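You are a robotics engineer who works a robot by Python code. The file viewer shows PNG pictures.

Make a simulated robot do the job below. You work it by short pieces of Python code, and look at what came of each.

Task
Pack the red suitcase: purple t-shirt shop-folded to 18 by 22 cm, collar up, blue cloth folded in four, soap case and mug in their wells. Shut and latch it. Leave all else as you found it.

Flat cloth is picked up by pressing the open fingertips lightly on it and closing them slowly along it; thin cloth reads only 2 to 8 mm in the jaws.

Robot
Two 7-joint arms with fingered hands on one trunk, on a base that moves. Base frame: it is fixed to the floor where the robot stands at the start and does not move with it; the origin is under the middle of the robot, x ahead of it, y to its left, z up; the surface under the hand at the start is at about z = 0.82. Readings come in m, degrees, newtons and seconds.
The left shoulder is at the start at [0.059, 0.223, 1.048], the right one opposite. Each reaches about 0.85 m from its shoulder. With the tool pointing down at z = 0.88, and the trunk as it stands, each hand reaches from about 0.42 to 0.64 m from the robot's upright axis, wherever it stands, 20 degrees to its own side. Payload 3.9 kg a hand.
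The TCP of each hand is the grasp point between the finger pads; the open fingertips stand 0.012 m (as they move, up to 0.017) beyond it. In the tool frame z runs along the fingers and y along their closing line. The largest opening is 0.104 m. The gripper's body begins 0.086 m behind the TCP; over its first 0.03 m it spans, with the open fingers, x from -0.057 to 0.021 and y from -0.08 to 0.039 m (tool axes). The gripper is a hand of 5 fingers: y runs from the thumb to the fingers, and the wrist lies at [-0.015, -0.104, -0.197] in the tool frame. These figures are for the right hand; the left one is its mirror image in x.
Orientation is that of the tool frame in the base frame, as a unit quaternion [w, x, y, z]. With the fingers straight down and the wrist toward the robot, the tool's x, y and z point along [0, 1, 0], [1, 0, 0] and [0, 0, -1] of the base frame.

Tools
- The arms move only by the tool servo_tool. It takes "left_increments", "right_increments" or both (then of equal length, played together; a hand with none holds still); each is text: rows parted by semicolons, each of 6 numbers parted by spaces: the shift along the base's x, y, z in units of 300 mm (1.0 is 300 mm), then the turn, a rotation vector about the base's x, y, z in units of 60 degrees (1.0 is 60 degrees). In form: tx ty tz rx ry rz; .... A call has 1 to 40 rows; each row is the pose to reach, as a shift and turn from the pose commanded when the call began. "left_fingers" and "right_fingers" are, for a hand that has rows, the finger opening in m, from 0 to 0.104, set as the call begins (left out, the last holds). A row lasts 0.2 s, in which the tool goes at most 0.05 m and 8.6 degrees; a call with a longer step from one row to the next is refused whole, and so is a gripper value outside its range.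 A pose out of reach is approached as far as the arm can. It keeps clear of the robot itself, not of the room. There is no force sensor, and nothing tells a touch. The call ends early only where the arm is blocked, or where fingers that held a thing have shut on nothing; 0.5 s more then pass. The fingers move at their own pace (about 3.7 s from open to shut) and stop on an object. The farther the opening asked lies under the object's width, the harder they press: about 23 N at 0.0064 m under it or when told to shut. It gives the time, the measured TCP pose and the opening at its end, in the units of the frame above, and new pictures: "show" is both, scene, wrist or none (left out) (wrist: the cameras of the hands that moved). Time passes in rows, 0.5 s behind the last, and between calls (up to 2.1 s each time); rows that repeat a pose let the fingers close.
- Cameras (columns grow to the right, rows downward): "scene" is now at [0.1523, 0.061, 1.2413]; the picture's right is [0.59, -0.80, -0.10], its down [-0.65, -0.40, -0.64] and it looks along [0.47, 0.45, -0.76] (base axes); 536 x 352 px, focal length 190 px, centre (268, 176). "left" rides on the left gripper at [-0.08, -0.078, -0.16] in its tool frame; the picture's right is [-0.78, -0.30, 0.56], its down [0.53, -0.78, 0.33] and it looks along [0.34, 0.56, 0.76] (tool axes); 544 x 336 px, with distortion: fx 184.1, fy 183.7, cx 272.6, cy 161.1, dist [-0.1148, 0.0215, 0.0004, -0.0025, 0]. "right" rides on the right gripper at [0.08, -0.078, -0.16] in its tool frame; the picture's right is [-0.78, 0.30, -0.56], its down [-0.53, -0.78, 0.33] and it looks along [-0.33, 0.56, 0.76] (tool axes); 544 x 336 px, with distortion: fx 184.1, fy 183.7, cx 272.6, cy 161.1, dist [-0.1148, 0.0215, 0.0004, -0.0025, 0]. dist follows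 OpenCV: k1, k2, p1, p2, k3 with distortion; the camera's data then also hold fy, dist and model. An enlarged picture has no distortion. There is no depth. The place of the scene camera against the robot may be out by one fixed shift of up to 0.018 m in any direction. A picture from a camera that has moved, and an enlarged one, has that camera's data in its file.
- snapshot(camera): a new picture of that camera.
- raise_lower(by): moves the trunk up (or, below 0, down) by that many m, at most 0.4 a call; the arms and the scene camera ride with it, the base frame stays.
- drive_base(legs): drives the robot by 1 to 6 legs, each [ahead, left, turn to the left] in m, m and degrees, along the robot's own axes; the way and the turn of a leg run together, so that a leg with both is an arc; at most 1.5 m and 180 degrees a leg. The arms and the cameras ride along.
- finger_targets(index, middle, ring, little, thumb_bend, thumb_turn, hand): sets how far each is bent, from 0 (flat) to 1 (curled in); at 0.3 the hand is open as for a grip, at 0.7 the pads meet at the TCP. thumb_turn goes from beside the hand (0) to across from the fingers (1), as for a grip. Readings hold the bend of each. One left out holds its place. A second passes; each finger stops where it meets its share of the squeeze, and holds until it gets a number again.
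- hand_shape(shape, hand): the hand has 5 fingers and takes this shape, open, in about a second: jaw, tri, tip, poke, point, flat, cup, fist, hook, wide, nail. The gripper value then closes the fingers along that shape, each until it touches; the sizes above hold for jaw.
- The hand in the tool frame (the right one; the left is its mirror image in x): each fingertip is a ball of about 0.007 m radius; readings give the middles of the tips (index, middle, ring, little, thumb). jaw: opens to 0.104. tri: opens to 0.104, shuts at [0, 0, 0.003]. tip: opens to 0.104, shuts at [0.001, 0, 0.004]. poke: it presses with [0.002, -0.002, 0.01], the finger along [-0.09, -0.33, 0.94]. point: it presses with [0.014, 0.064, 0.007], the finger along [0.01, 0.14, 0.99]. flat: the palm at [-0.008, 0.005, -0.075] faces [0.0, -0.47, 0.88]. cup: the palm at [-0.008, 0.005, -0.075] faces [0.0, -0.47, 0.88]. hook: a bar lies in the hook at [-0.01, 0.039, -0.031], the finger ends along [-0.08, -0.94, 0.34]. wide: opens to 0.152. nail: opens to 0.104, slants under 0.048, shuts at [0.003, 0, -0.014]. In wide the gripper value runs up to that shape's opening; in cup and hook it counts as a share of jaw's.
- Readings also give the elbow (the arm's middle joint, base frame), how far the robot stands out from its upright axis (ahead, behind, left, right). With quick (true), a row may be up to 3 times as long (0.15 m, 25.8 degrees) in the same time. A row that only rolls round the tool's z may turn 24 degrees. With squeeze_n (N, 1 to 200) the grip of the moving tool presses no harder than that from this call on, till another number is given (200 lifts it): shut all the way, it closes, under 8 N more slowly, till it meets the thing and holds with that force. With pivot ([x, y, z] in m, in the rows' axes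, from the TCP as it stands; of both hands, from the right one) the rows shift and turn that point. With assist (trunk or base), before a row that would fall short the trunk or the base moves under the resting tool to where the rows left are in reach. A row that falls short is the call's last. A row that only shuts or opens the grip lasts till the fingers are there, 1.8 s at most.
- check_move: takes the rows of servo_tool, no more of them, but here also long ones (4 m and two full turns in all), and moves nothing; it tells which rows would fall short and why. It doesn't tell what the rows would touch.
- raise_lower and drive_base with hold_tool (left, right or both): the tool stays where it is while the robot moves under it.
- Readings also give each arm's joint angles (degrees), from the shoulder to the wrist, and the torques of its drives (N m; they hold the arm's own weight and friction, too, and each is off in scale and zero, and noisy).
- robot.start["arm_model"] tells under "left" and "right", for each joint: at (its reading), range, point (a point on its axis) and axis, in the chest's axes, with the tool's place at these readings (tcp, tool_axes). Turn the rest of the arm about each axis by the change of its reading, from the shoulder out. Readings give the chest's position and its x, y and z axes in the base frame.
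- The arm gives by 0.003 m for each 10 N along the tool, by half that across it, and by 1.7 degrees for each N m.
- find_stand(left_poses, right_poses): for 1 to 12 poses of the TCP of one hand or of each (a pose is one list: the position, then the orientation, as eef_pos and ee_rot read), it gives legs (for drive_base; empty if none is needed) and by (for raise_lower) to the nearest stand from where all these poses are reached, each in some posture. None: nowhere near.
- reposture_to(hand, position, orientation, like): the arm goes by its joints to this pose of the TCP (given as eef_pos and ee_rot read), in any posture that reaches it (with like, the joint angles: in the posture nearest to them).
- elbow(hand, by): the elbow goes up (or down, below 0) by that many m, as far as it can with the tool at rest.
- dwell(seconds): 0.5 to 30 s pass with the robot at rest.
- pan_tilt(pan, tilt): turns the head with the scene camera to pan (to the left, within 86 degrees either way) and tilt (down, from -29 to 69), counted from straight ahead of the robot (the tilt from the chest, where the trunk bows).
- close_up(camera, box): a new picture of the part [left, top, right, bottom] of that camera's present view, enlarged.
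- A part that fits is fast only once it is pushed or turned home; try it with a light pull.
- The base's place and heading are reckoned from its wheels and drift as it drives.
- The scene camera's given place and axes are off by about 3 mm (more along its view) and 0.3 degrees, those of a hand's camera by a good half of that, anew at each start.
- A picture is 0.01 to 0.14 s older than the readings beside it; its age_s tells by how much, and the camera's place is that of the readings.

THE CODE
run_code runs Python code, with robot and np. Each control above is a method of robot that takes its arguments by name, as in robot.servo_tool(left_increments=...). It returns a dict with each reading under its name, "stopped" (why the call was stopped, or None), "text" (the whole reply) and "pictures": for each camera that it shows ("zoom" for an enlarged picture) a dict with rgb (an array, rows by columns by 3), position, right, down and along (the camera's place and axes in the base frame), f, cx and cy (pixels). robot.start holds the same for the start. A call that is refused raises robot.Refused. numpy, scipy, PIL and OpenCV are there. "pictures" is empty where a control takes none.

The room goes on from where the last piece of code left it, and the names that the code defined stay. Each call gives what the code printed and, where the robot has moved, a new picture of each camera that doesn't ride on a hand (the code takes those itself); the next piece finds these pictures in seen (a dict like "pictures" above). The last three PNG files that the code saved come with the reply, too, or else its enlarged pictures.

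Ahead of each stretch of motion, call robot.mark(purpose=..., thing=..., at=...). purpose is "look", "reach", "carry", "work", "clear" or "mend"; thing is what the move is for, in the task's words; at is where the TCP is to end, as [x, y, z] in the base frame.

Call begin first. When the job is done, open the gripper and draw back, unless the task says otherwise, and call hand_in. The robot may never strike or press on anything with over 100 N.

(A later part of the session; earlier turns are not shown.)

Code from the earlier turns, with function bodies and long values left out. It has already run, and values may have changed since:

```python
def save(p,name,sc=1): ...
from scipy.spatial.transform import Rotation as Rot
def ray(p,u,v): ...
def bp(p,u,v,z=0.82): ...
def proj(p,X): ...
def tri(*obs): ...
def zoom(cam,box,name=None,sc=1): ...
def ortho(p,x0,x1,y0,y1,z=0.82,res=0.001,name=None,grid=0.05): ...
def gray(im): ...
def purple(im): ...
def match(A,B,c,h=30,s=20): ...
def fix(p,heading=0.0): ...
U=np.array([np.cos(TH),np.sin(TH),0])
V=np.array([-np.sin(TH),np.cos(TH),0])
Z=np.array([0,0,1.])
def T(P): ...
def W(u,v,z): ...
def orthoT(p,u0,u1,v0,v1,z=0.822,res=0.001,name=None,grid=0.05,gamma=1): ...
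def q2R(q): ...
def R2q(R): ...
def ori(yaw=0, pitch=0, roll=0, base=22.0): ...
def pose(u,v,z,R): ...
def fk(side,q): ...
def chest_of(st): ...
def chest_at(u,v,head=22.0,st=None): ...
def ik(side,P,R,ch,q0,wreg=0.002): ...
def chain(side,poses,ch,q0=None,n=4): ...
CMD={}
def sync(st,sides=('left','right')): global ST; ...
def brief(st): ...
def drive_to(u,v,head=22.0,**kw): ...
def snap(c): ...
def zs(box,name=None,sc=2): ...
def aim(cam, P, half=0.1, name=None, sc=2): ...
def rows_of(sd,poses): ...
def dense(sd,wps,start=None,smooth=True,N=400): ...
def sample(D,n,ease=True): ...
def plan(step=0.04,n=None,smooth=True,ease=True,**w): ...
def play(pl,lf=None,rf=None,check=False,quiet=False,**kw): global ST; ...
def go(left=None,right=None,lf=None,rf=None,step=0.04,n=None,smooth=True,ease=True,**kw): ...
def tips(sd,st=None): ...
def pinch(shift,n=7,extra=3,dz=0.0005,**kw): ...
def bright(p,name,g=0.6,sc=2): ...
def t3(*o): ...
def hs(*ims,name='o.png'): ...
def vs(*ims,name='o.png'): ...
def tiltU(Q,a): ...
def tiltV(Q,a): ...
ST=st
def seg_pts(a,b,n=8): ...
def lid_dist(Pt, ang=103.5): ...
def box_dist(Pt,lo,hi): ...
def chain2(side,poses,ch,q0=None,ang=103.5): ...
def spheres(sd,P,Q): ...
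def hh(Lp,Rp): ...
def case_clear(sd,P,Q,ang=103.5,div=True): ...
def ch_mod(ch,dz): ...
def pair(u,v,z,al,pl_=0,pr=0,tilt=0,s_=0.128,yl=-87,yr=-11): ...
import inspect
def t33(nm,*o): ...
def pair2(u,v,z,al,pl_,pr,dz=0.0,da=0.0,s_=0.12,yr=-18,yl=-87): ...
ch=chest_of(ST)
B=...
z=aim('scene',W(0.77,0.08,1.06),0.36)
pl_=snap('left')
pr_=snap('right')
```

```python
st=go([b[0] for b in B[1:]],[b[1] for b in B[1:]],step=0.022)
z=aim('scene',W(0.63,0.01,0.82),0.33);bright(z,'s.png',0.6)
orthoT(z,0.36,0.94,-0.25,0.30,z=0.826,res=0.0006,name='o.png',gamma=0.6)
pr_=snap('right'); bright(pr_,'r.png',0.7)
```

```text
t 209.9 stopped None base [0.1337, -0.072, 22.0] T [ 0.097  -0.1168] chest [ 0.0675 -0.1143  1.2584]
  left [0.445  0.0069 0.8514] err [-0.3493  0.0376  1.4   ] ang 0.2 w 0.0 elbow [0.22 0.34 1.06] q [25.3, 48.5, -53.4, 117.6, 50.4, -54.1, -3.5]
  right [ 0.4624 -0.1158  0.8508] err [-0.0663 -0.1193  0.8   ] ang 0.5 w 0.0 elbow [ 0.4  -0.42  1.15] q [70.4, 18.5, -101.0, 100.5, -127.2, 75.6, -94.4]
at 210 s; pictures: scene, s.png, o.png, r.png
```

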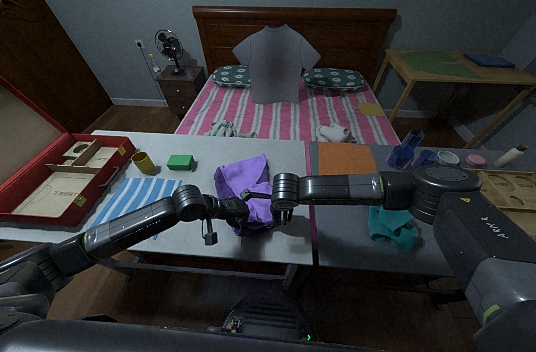

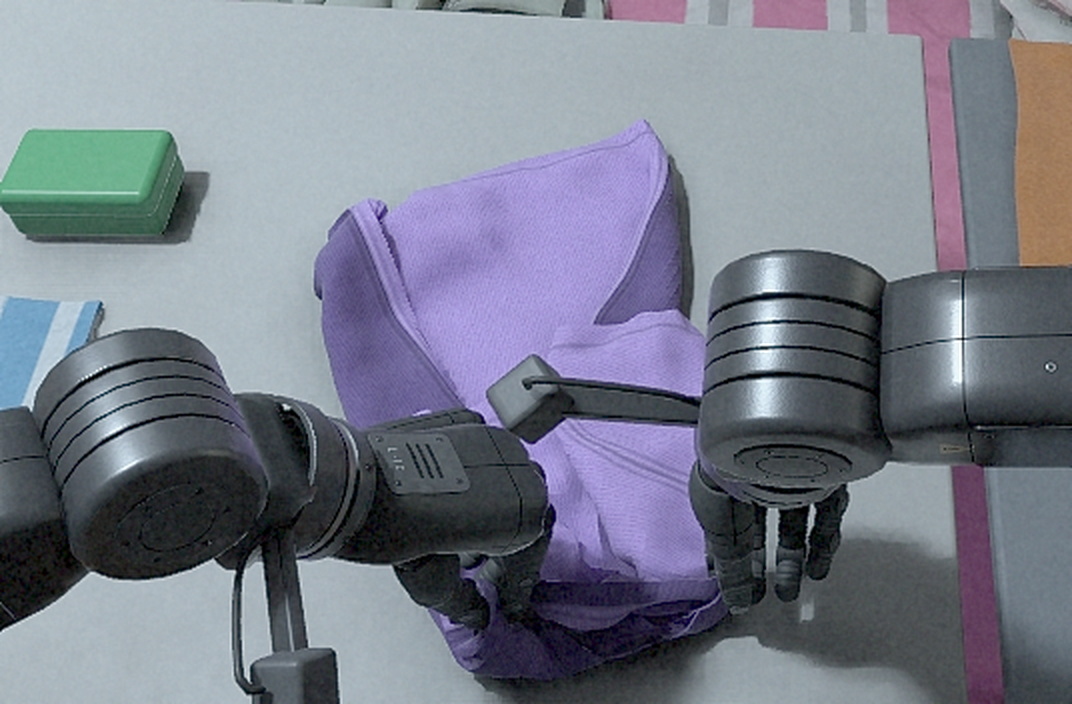

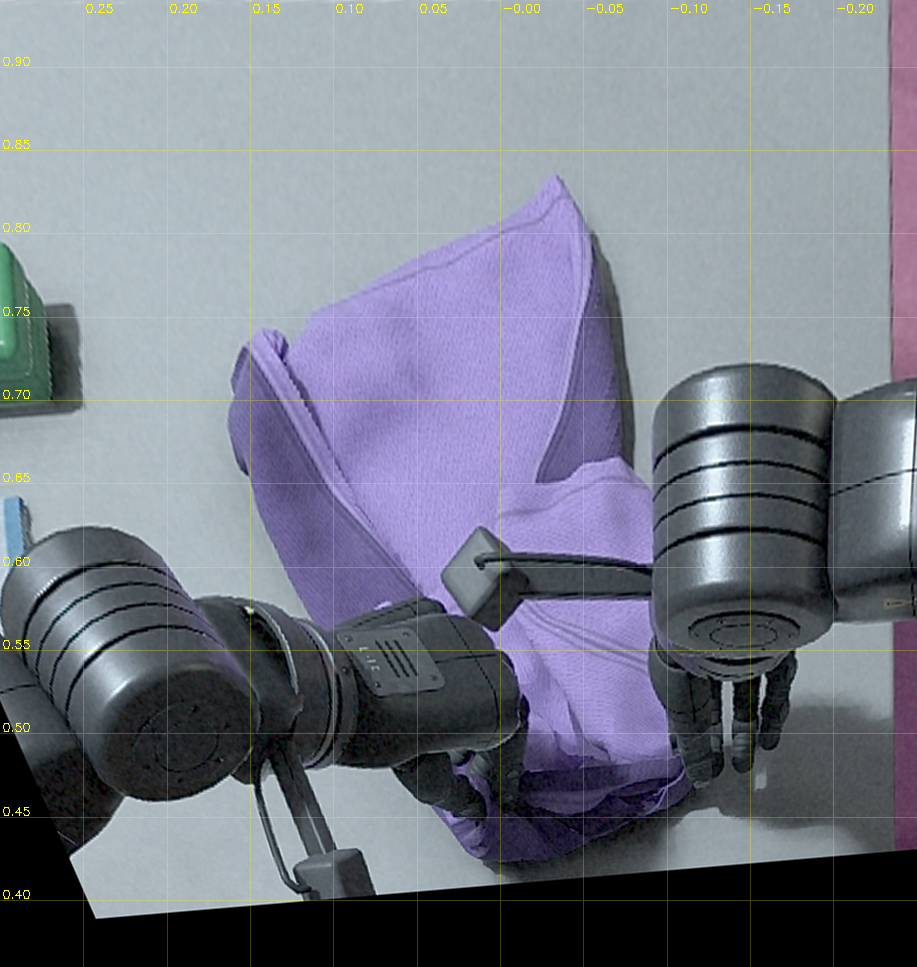

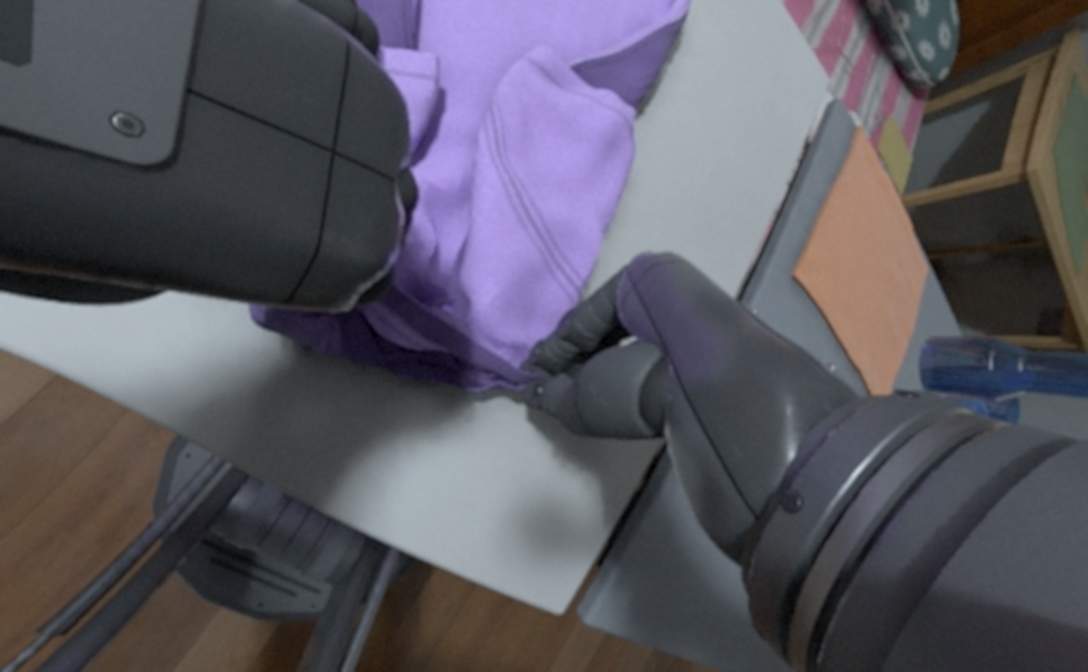

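```python
z=aim('scene',W(0.72,0.06,0.83),0.17);bright(z,'s.png',0.7)
pl_=snap('left'); bright(pl_,'l.png',0.7)
z=zoom('right',[110,0,380,215]);bright(z,'r.png',0.7)
```

```text
at 210 s; pictures: s.png, l.png, r.png
```

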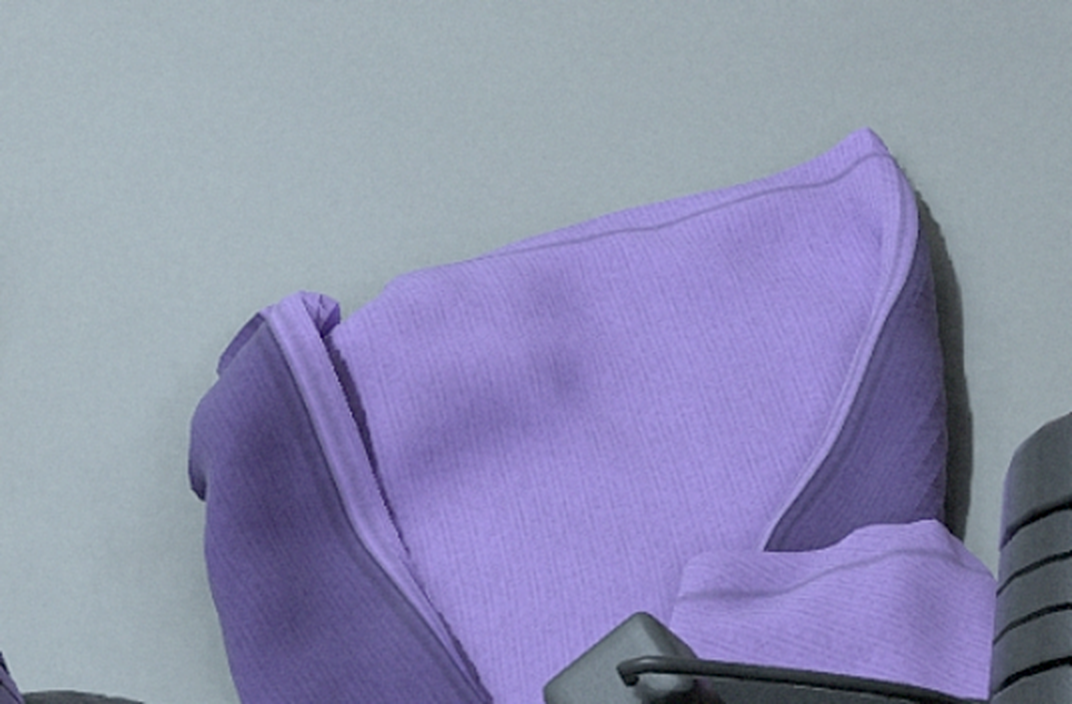

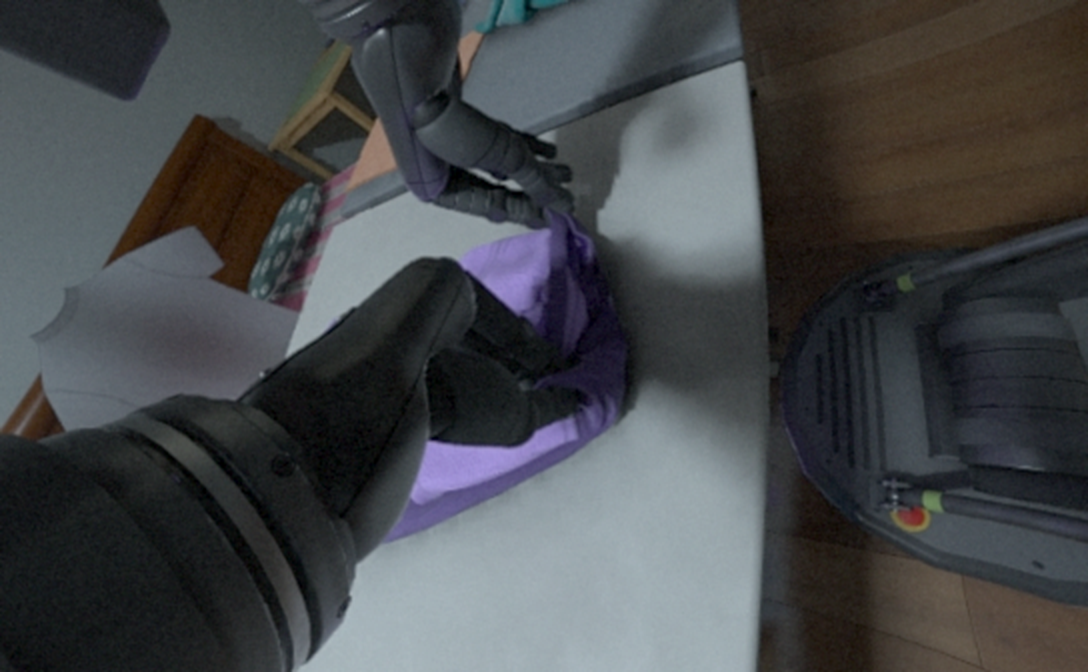

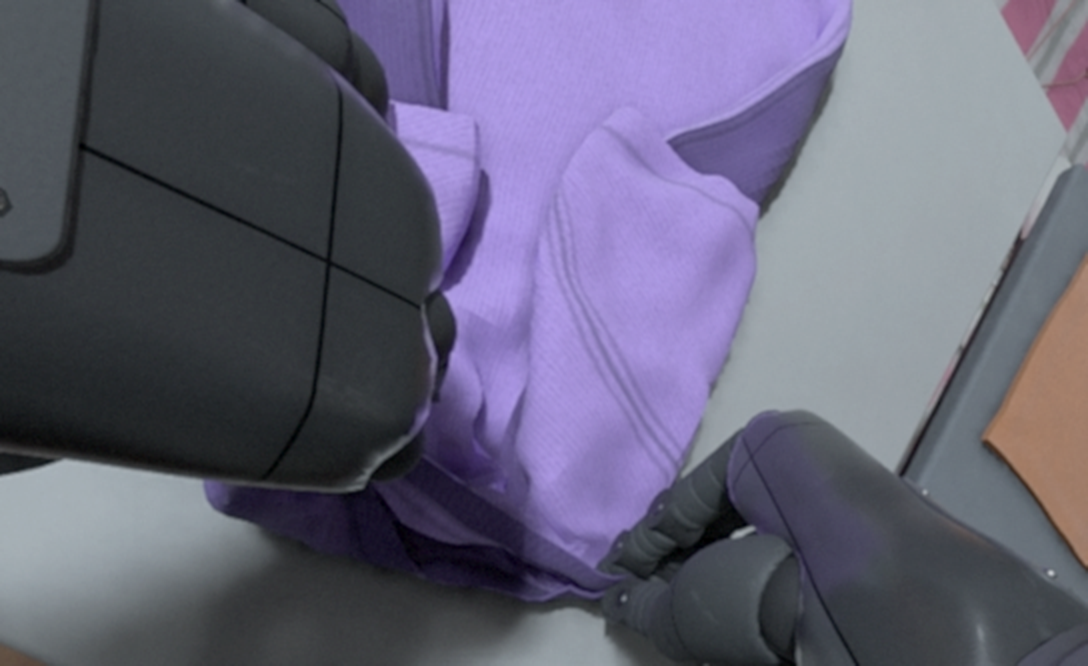

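```python
robot.mark(purpose='mend',thing='purple t-shirt',at=list(map(float,W(0.41,-0.055,0.85))))
st=robot.drive_base(legs=[[-0.055,0.06,0]]);sync(st);brief(st)
z=aim('scene',W(0.58,0.02,0.82),0.36);bright(z,'s.png',0.6)
pl_=snap('left'); bright(pl_,'l.png',0.7)
z=zoom('right',[110,0,380,235]);bright(z,'r.png',0.7)
```

```text
t 211.6 stopped None base [0.0584, -0.0392, 21.9] T [ 0.0395 -0.0582] chest [ 0.013  -0.0552  1.2584]
  left [0.3909 0.0663 0.851 ] err [0. 0. 0.] ang 0.0 w 0.0 elbow [0.16 0.4  1.06] q [25.4, 48.5, -53.4, 117.4, 50.4, -54.1, -3.6]
  right [ 0.4079 -0.0565  0.8508] err [0. 0. 0.] ang 0.0 w 0.0 elbow [ 0.35 -0.36  1.15] q [70.4, 18.5, -101.0, 100.5, -127.3, 75.6, -94.4]
at 212 s; pictures: scene, s.png, l.png, r.png
```

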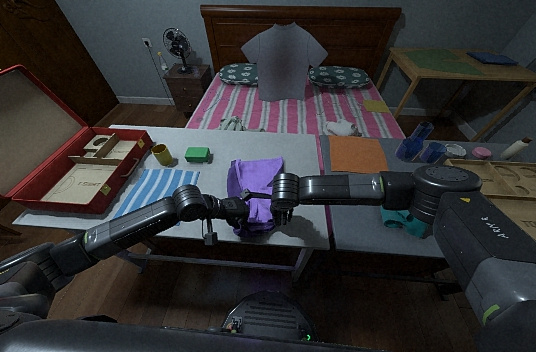

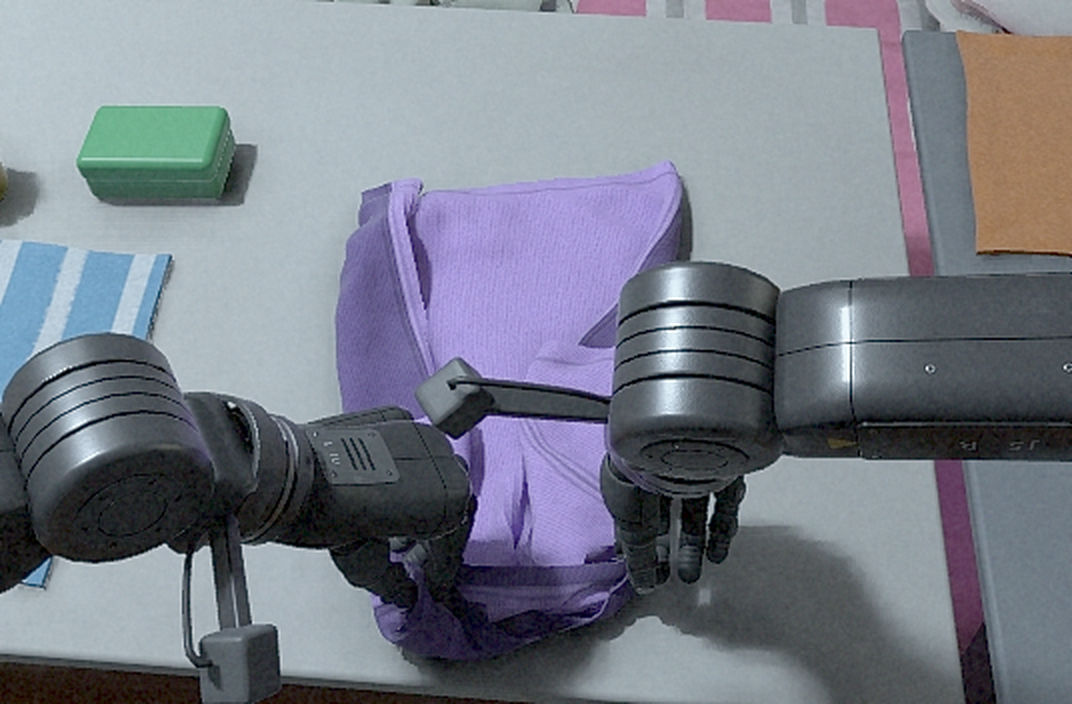

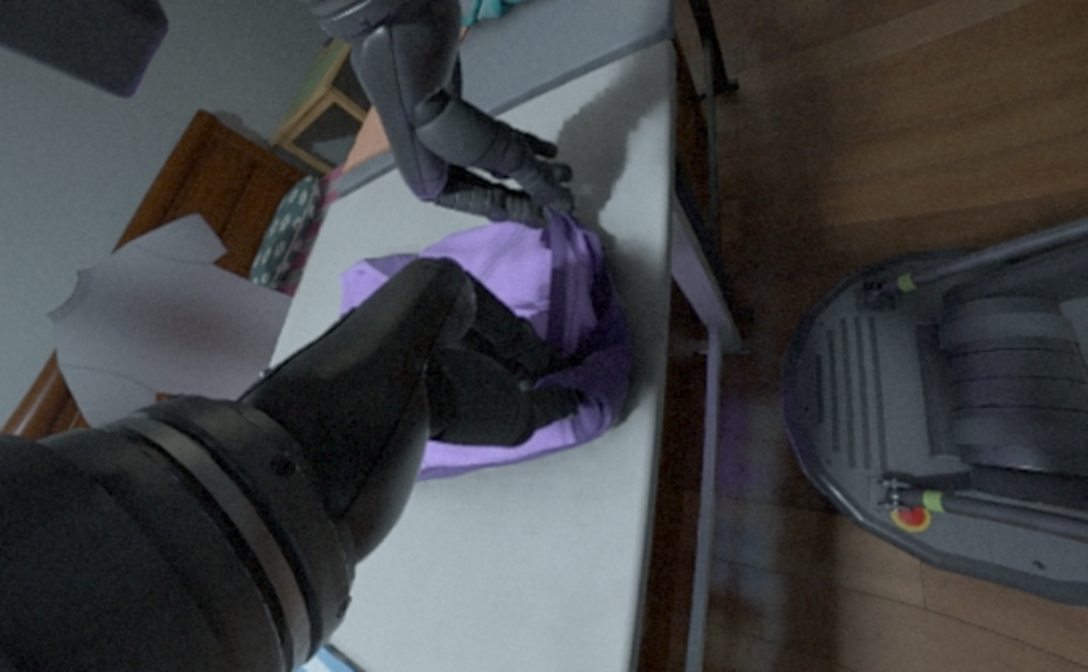

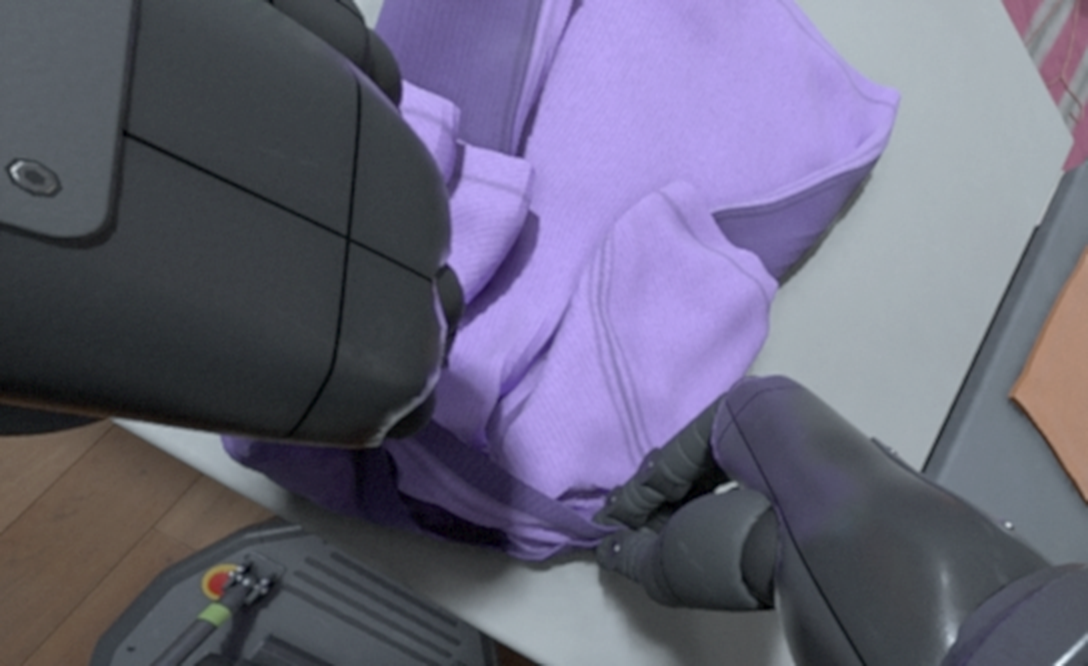

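```python
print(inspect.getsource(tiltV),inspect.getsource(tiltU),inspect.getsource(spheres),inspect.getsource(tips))
QL,QR=CMD['left'][1],CMD['right'][1]
Rv=lambda a:Rot.from_rotvec(V*np.radians(-a))   # fingertips toward +u
print(T(Rv(40).apply(QL.apply([0,0,1]))))
Lp=(W(0.375,0.066,0.842),Rv(38)*QL);Rp=(W(0.388,-0.057,0.838),Rv(50)*QR)
print(hh(Lp,Rp))
ch=chest_of(ST);chain2('left',[Lp],ch);chain2('right',[Rp],ch)
for sd,p in (('left',Lp),('right',Rp)):
    c,r=spheres(sd,*p);print(sd,'lowest',(T(c)[:,2]-r).min().round(3))
t=go([Lp],[Rp],step=0.035,check=True)
```

```text
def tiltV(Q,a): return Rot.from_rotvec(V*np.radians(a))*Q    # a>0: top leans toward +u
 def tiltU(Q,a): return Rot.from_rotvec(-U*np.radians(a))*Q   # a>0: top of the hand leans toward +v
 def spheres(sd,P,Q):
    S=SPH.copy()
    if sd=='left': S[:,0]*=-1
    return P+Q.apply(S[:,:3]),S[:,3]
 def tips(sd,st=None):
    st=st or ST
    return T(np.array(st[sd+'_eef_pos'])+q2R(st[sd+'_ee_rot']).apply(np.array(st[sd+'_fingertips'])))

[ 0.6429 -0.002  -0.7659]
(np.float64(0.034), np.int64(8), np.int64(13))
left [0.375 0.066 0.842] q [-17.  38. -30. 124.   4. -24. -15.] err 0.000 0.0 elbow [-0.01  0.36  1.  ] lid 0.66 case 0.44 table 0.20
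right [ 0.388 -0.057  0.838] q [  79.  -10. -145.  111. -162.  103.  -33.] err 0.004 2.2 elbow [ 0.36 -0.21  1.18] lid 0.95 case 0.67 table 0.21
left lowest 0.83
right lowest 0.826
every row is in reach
at 212 s; pictures: scene
```

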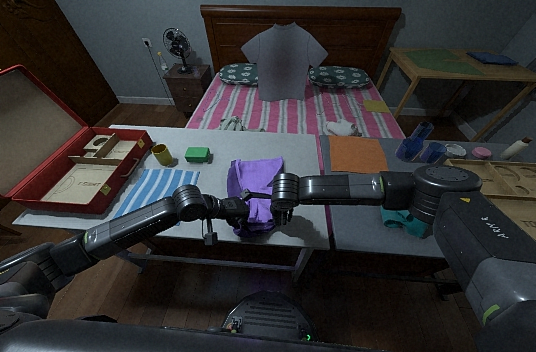

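```python
Lp=(W(0.372,0.066,0.843),Rv(36)*QL);Rp=(W(0.386,-0.057,0.840),Rv(42)*QR)
robot.mark(purpose='mend',thing='purple t-shirt',at=list(map(float,Rp[0])))
st=go([Lp],[Rp],step=0.03)
z=aim('scene',W(0.52,0.02,0.82),0.36);bright(z,'s.png',0.6)
pl_=snap('left'); bright(pl_,'l.png',0.7)
pr_=snap('right');bright(pr_,'r.png',0.7)
```

```text
t 214.0 stopped None base [0.0585, -0.0393, 21.9] T [ 0.0395 -0.0584] chest [ 0.0114 -0.0544  1.2587]
  left [0.3707 0.0658 0.8439] err [-1.3445 -0.1555  0.9   ] ang 0.3 w 0.0 elbow [0.03 0.39 1.02] q [-9.1, 45.9, -41.0, 125.0, -8.8, -27.6, 5.0]
  right [ 0.3853 -0.0567  0.8409] err [-0.672   0.3269  0.9   ] ang 0.3 w 0.0 elbow [ 0.37 -0.25  1.19] q [80.6, -3.3, -140.6, 114.0, -163.7, 96.2, -38.3]
at 214 s; pictures: scene, s.png, l.png, r.png
```

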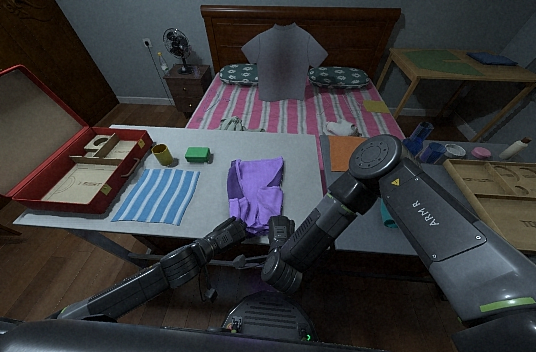

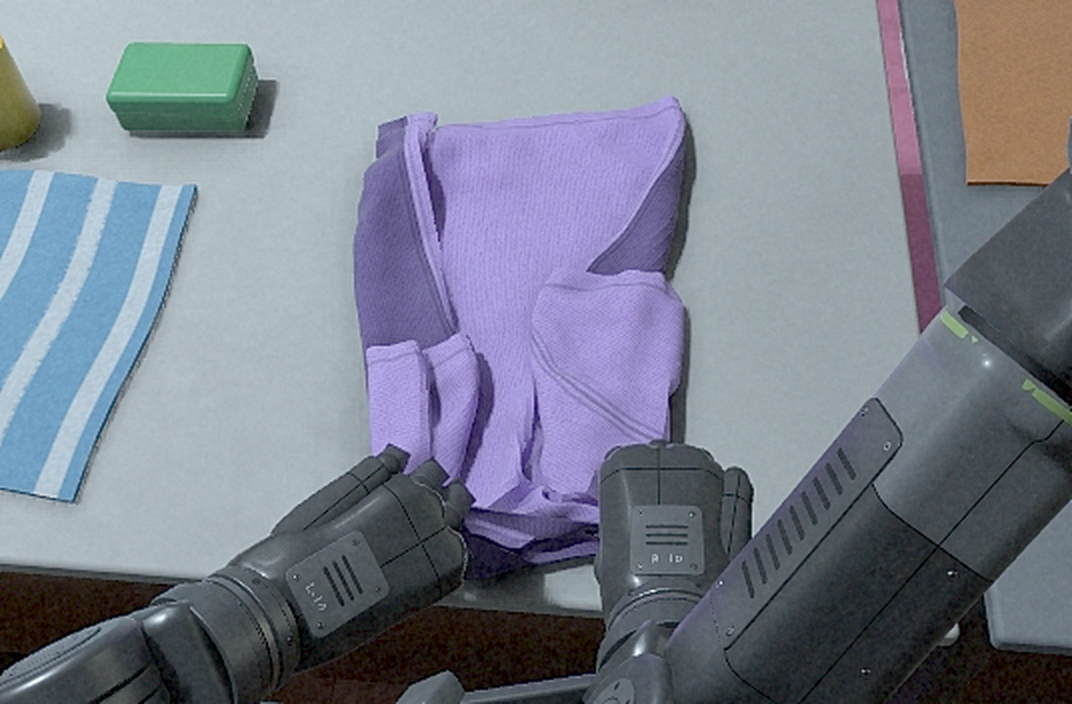

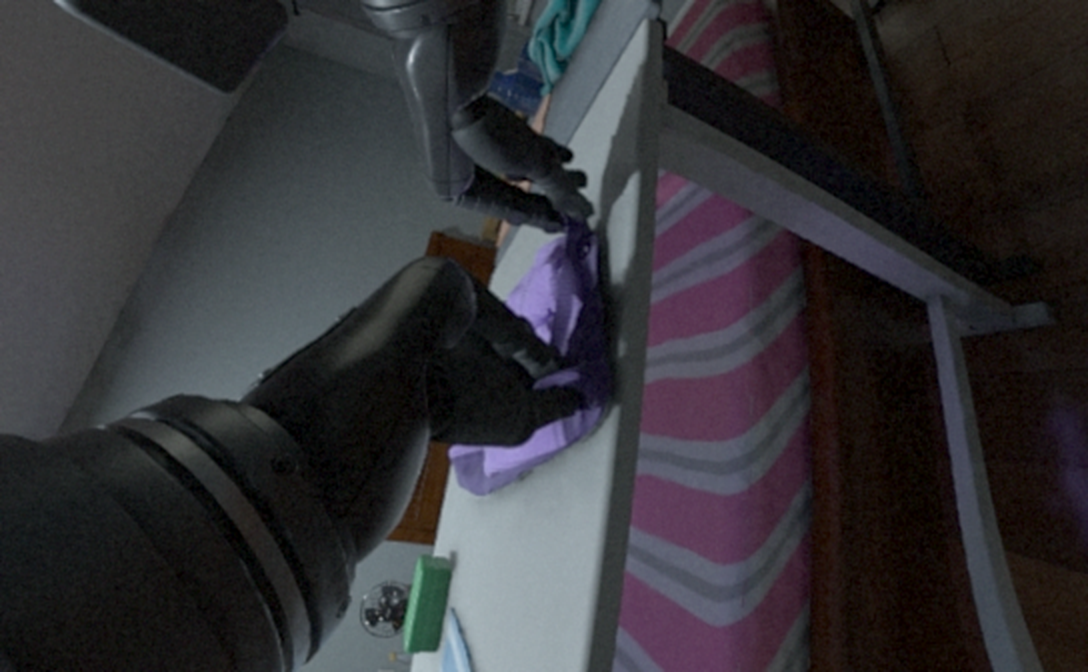

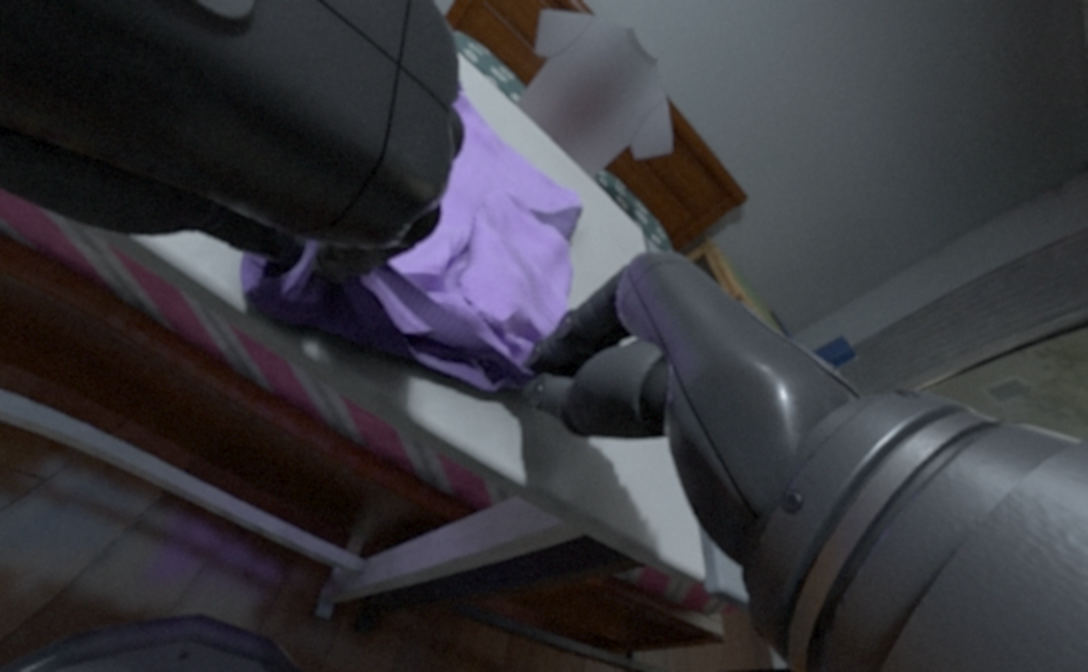

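```python
robot.mark(purpose='clear',thing='purple t-shirt',at=list(map(float,W(0.47,-0.14,0.97))))
pl={sd:[(CMD[sd][0]+(0.006*Z-0.006*U)*(i+1)/6,CMD[sd][1]) for i in range(6)] for sd in ('left','right')}
st=play(pl,0.035,0.035,quiet=True)
Lw=[(W(0.355,0.075,0.885),CMD['left'][1]),(W(0.47,0.21,0.97),ori(yaw=-45,pitch=-5))]
Rw=[(W(0.37,-0.065,0.885),CMD['right'][1]),(W(0.47,-0.17,0.97),ori(yaw=35,pitch=-10))]
t=go(Lw,Rw,step=0.035,check=True)
if 'every row' in t:
    st=go(Lw,Rw,step=0.035)
z=aim('scene',W(0.55,0.02,0.82),0.36);bright(z,'s.png',0.7)
orthoT(z,0.33,0.83,-0.2,0.26,z=0.828,res=0.0005,name='o.png',gamma=0.7)
pr_=snap('right');bright(pr_,'r.png',0.7)
```

```text
every row is in reach
t 218.8 stopped None base [0.0585, -0.0393, 21.9] T [ 0.0395 -0.0584] chest [ 0.013  -0.0552  1.2592]
  left [0.4701 0.2104 0.9699] err [ 0.0586  0.4361 -0.1   ] ang 0.2 w 0.0349 elbow [0.17 0.44 1.13] q [35.8, 59.7, -36.5, 110.4, 72.8, -69.6, -8.8]
  right [ 0.4704 -0.17    0.9704] err [0.3742 0.0172 0.4   ] ang 0.1 w 0.0365 elbow [ 0.31 -0.47  1.32] q [106.1, 37.9, -124.8, 112.8, -110.2, 42.2, -130.5]
at 219 s; pictures: scene, s.png, o.png, r.png
```

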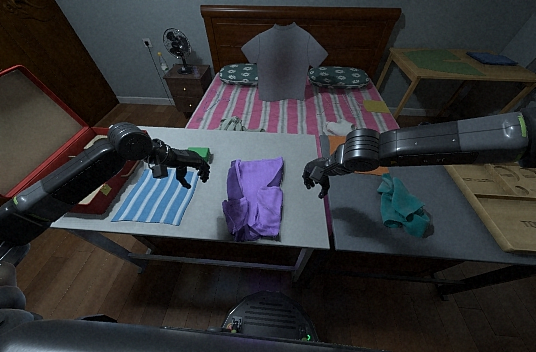

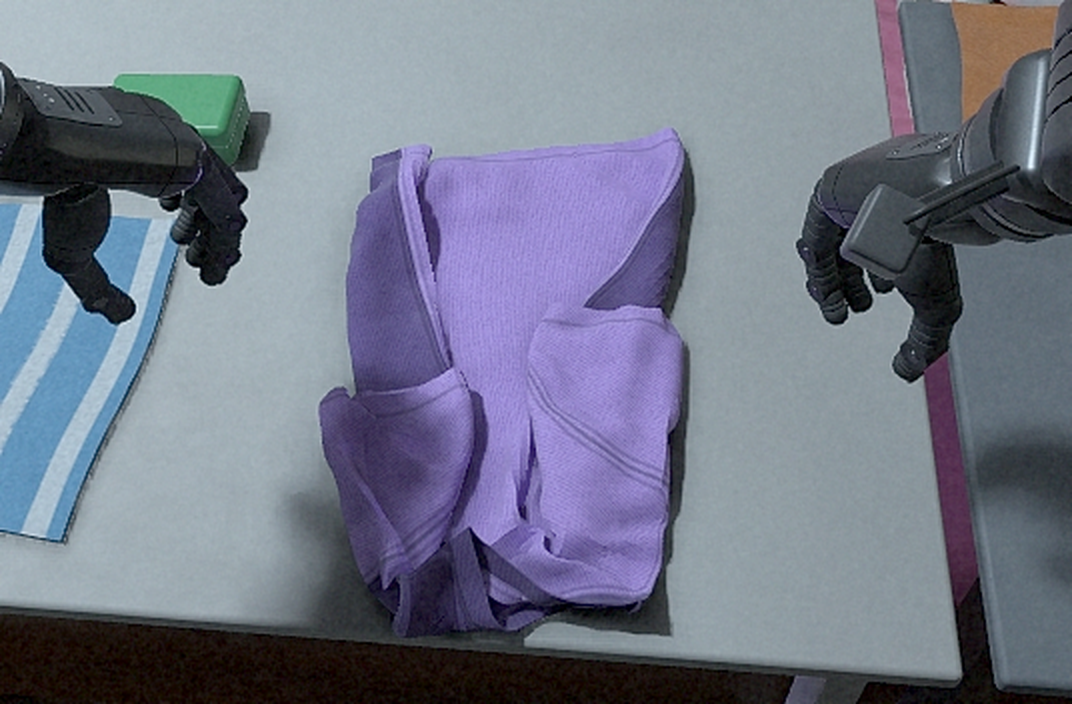

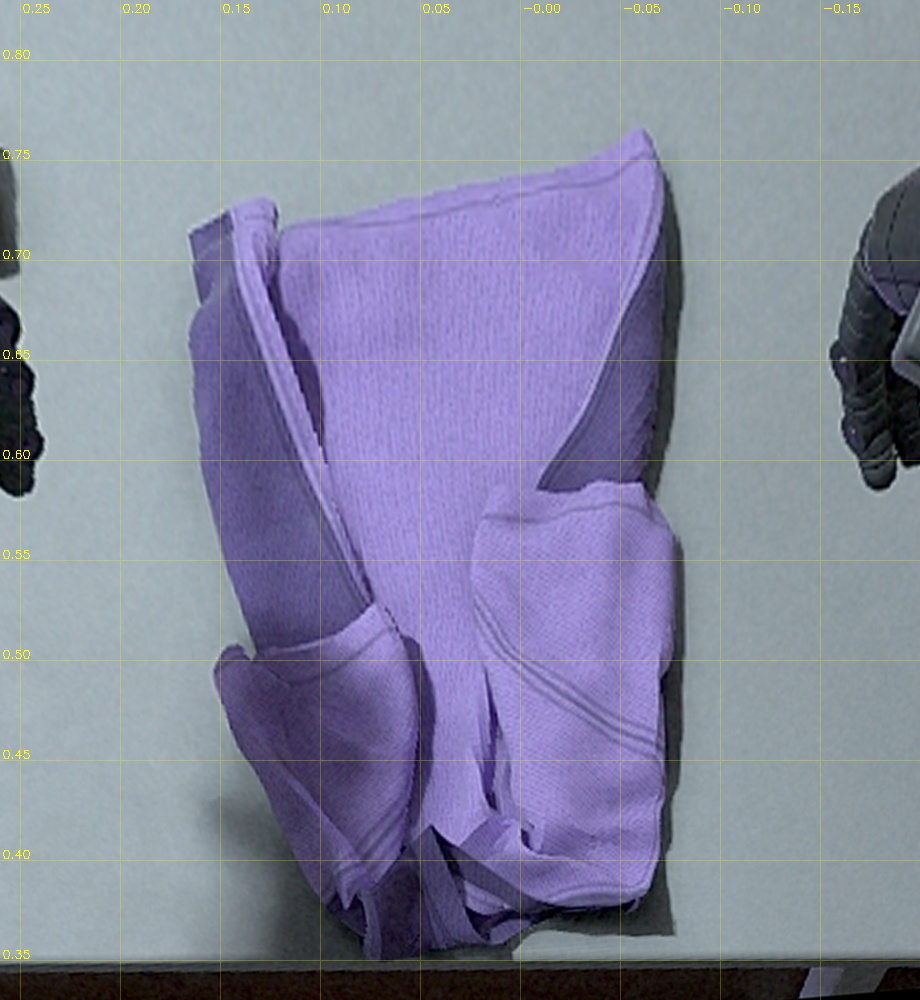

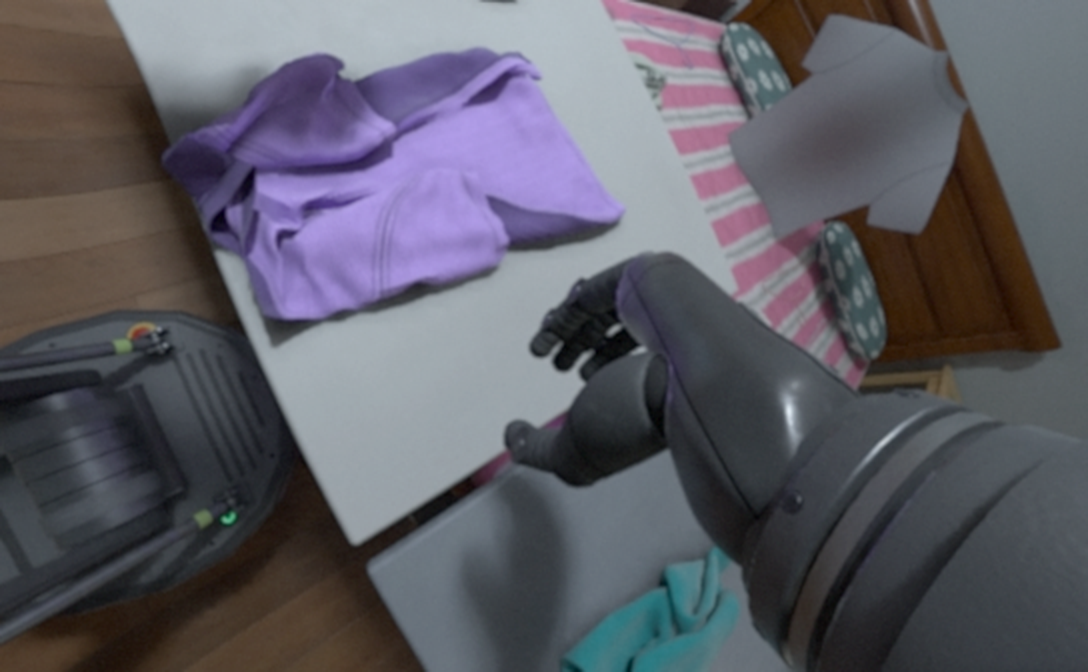

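```python
zS=aim('scene',W(0.50,0.04,0.84),0.2);bright(zS,'s.png',0.7)
zR=aim('right',W(0.51,0.03,0.84),0.17);bright(zR,'r.png',0.7)
try:
    zL=aim('left',W(0.50,0.05,0.84),0.17);bright(zL,'l.png',0.7)
except Exception as e: print(e);zL=snap('left');bright(zL,'l.png',0.7)
```

```text
at 219 s; pictures: s.png, r.png, l.png
```

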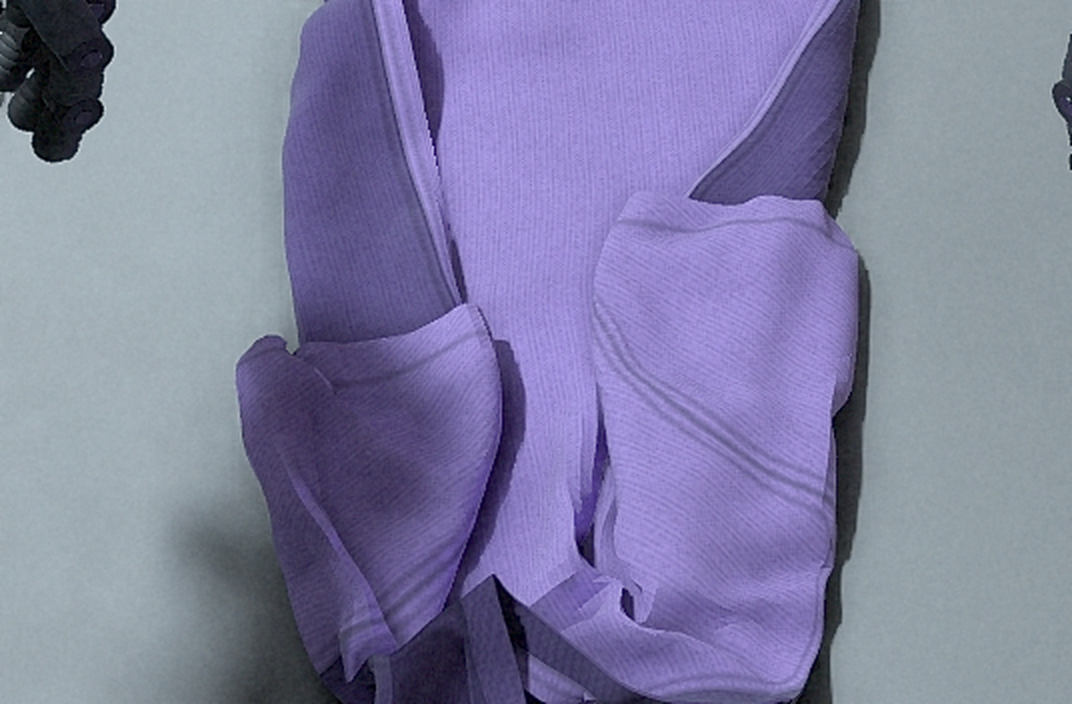

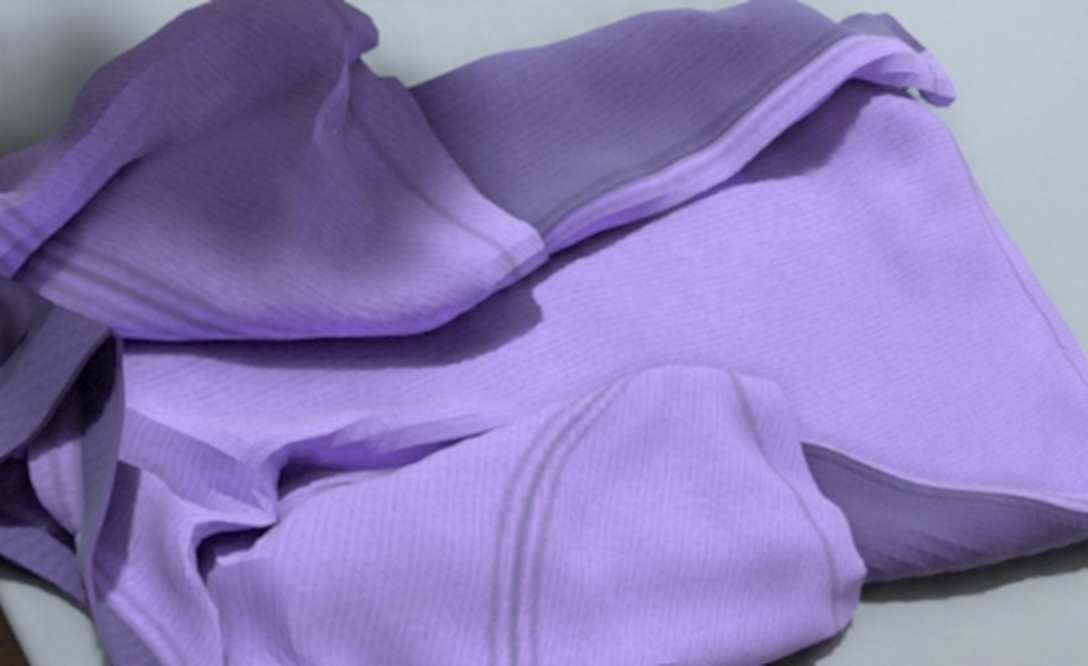

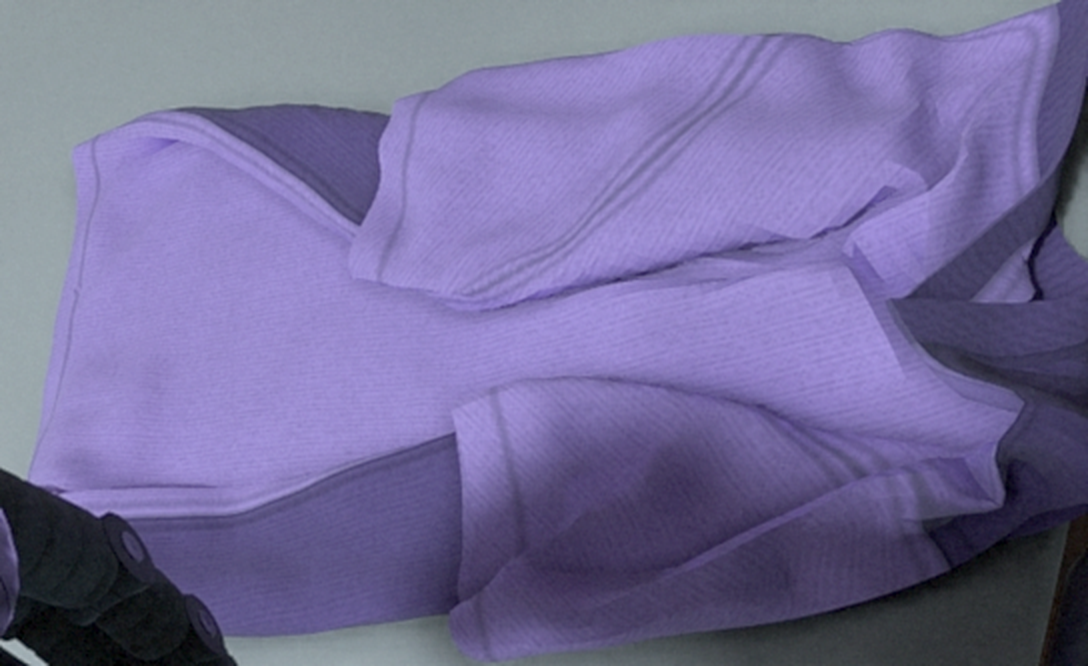

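```python
print('L inner corner');t3((zS,473,304),(zR,543,245),(zL,452,408))
print('L outer corner');t3((zS,272,337),(zR,375,35),(zL,452,612))
print('L outer 2');t3((zS,238,362),(zL,478,660))
print('L hem notch');t3((zS,298,352),(zR,358,58))
print('R inner corner');t3((zS,637,192),(zR,778,382),(zL,350,272))
print('R hem cross');t3((zS,690,198),(zR,802,442),(zL,360,225))
print('R outer kink');t3((zS,820,202),(zR,864,572),(zL,394,102))
print('R seam outer');t3((zS,828,503),(zL,775,36))
print('R outer2');t3((zS,857,255),(zR,852,618),(zL,468,72))
print('R shoulder');t3((zS,800,690),(zL,1050,12))
print('collar peak');t3((zS,494,575),(zR,113,335),(zL,890,300))
z2=aim('right',W(0.48,0.12,0.86),0.1);bright(z2,'r.png',0.6)
z3=aim('left',W(0.50,0.12,0.85),0.1);bright(z3,'l.png',0.6)
z4=aim('right',W(0.53,-0.05,0.835),0.1);bright(z4,'r2.png',0.7)
```

```text
L inner corner
[0.5137 0.0679 0.8446] [0.0033 0.001  0.0027]
L outer corner
[0.4918 0.1369 0.8473] [0.0023 0.0003 0.002 ]
L outer 2
[0.4822 0.1486 0.8428] [0.003 0.003]
L hem notch
[0.482  0.1223 0.8562] [0.0013 0.0013]
R inner corner
[0.5748 0.0135 0.8387] [0.0037 0.0019 0.004 ]
R hem cross
[ 0.577  -0.0076  0.8353] [0.003  0.0015 0.0021]
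R outer kink
[ 0.5779 -0.0592  0.8368] [0.0029 0.0015 0.0017]
R seam outer
[ 0.449  -0.0692  0.8334] [0.0025 0.0025]
R outer2
[ 0.559  -0.0742  0.8328] [0.0024 0.007  0.0072]
R shoulder
[ 0.3795 -0.0628  0.8358] [0.0021 0.0021]
collar peak
[0.3966 0.0401 0.8656] [0.0033 0.001  0.0025]
at 219 s; pictures: r.png, l.png, r2.png
```

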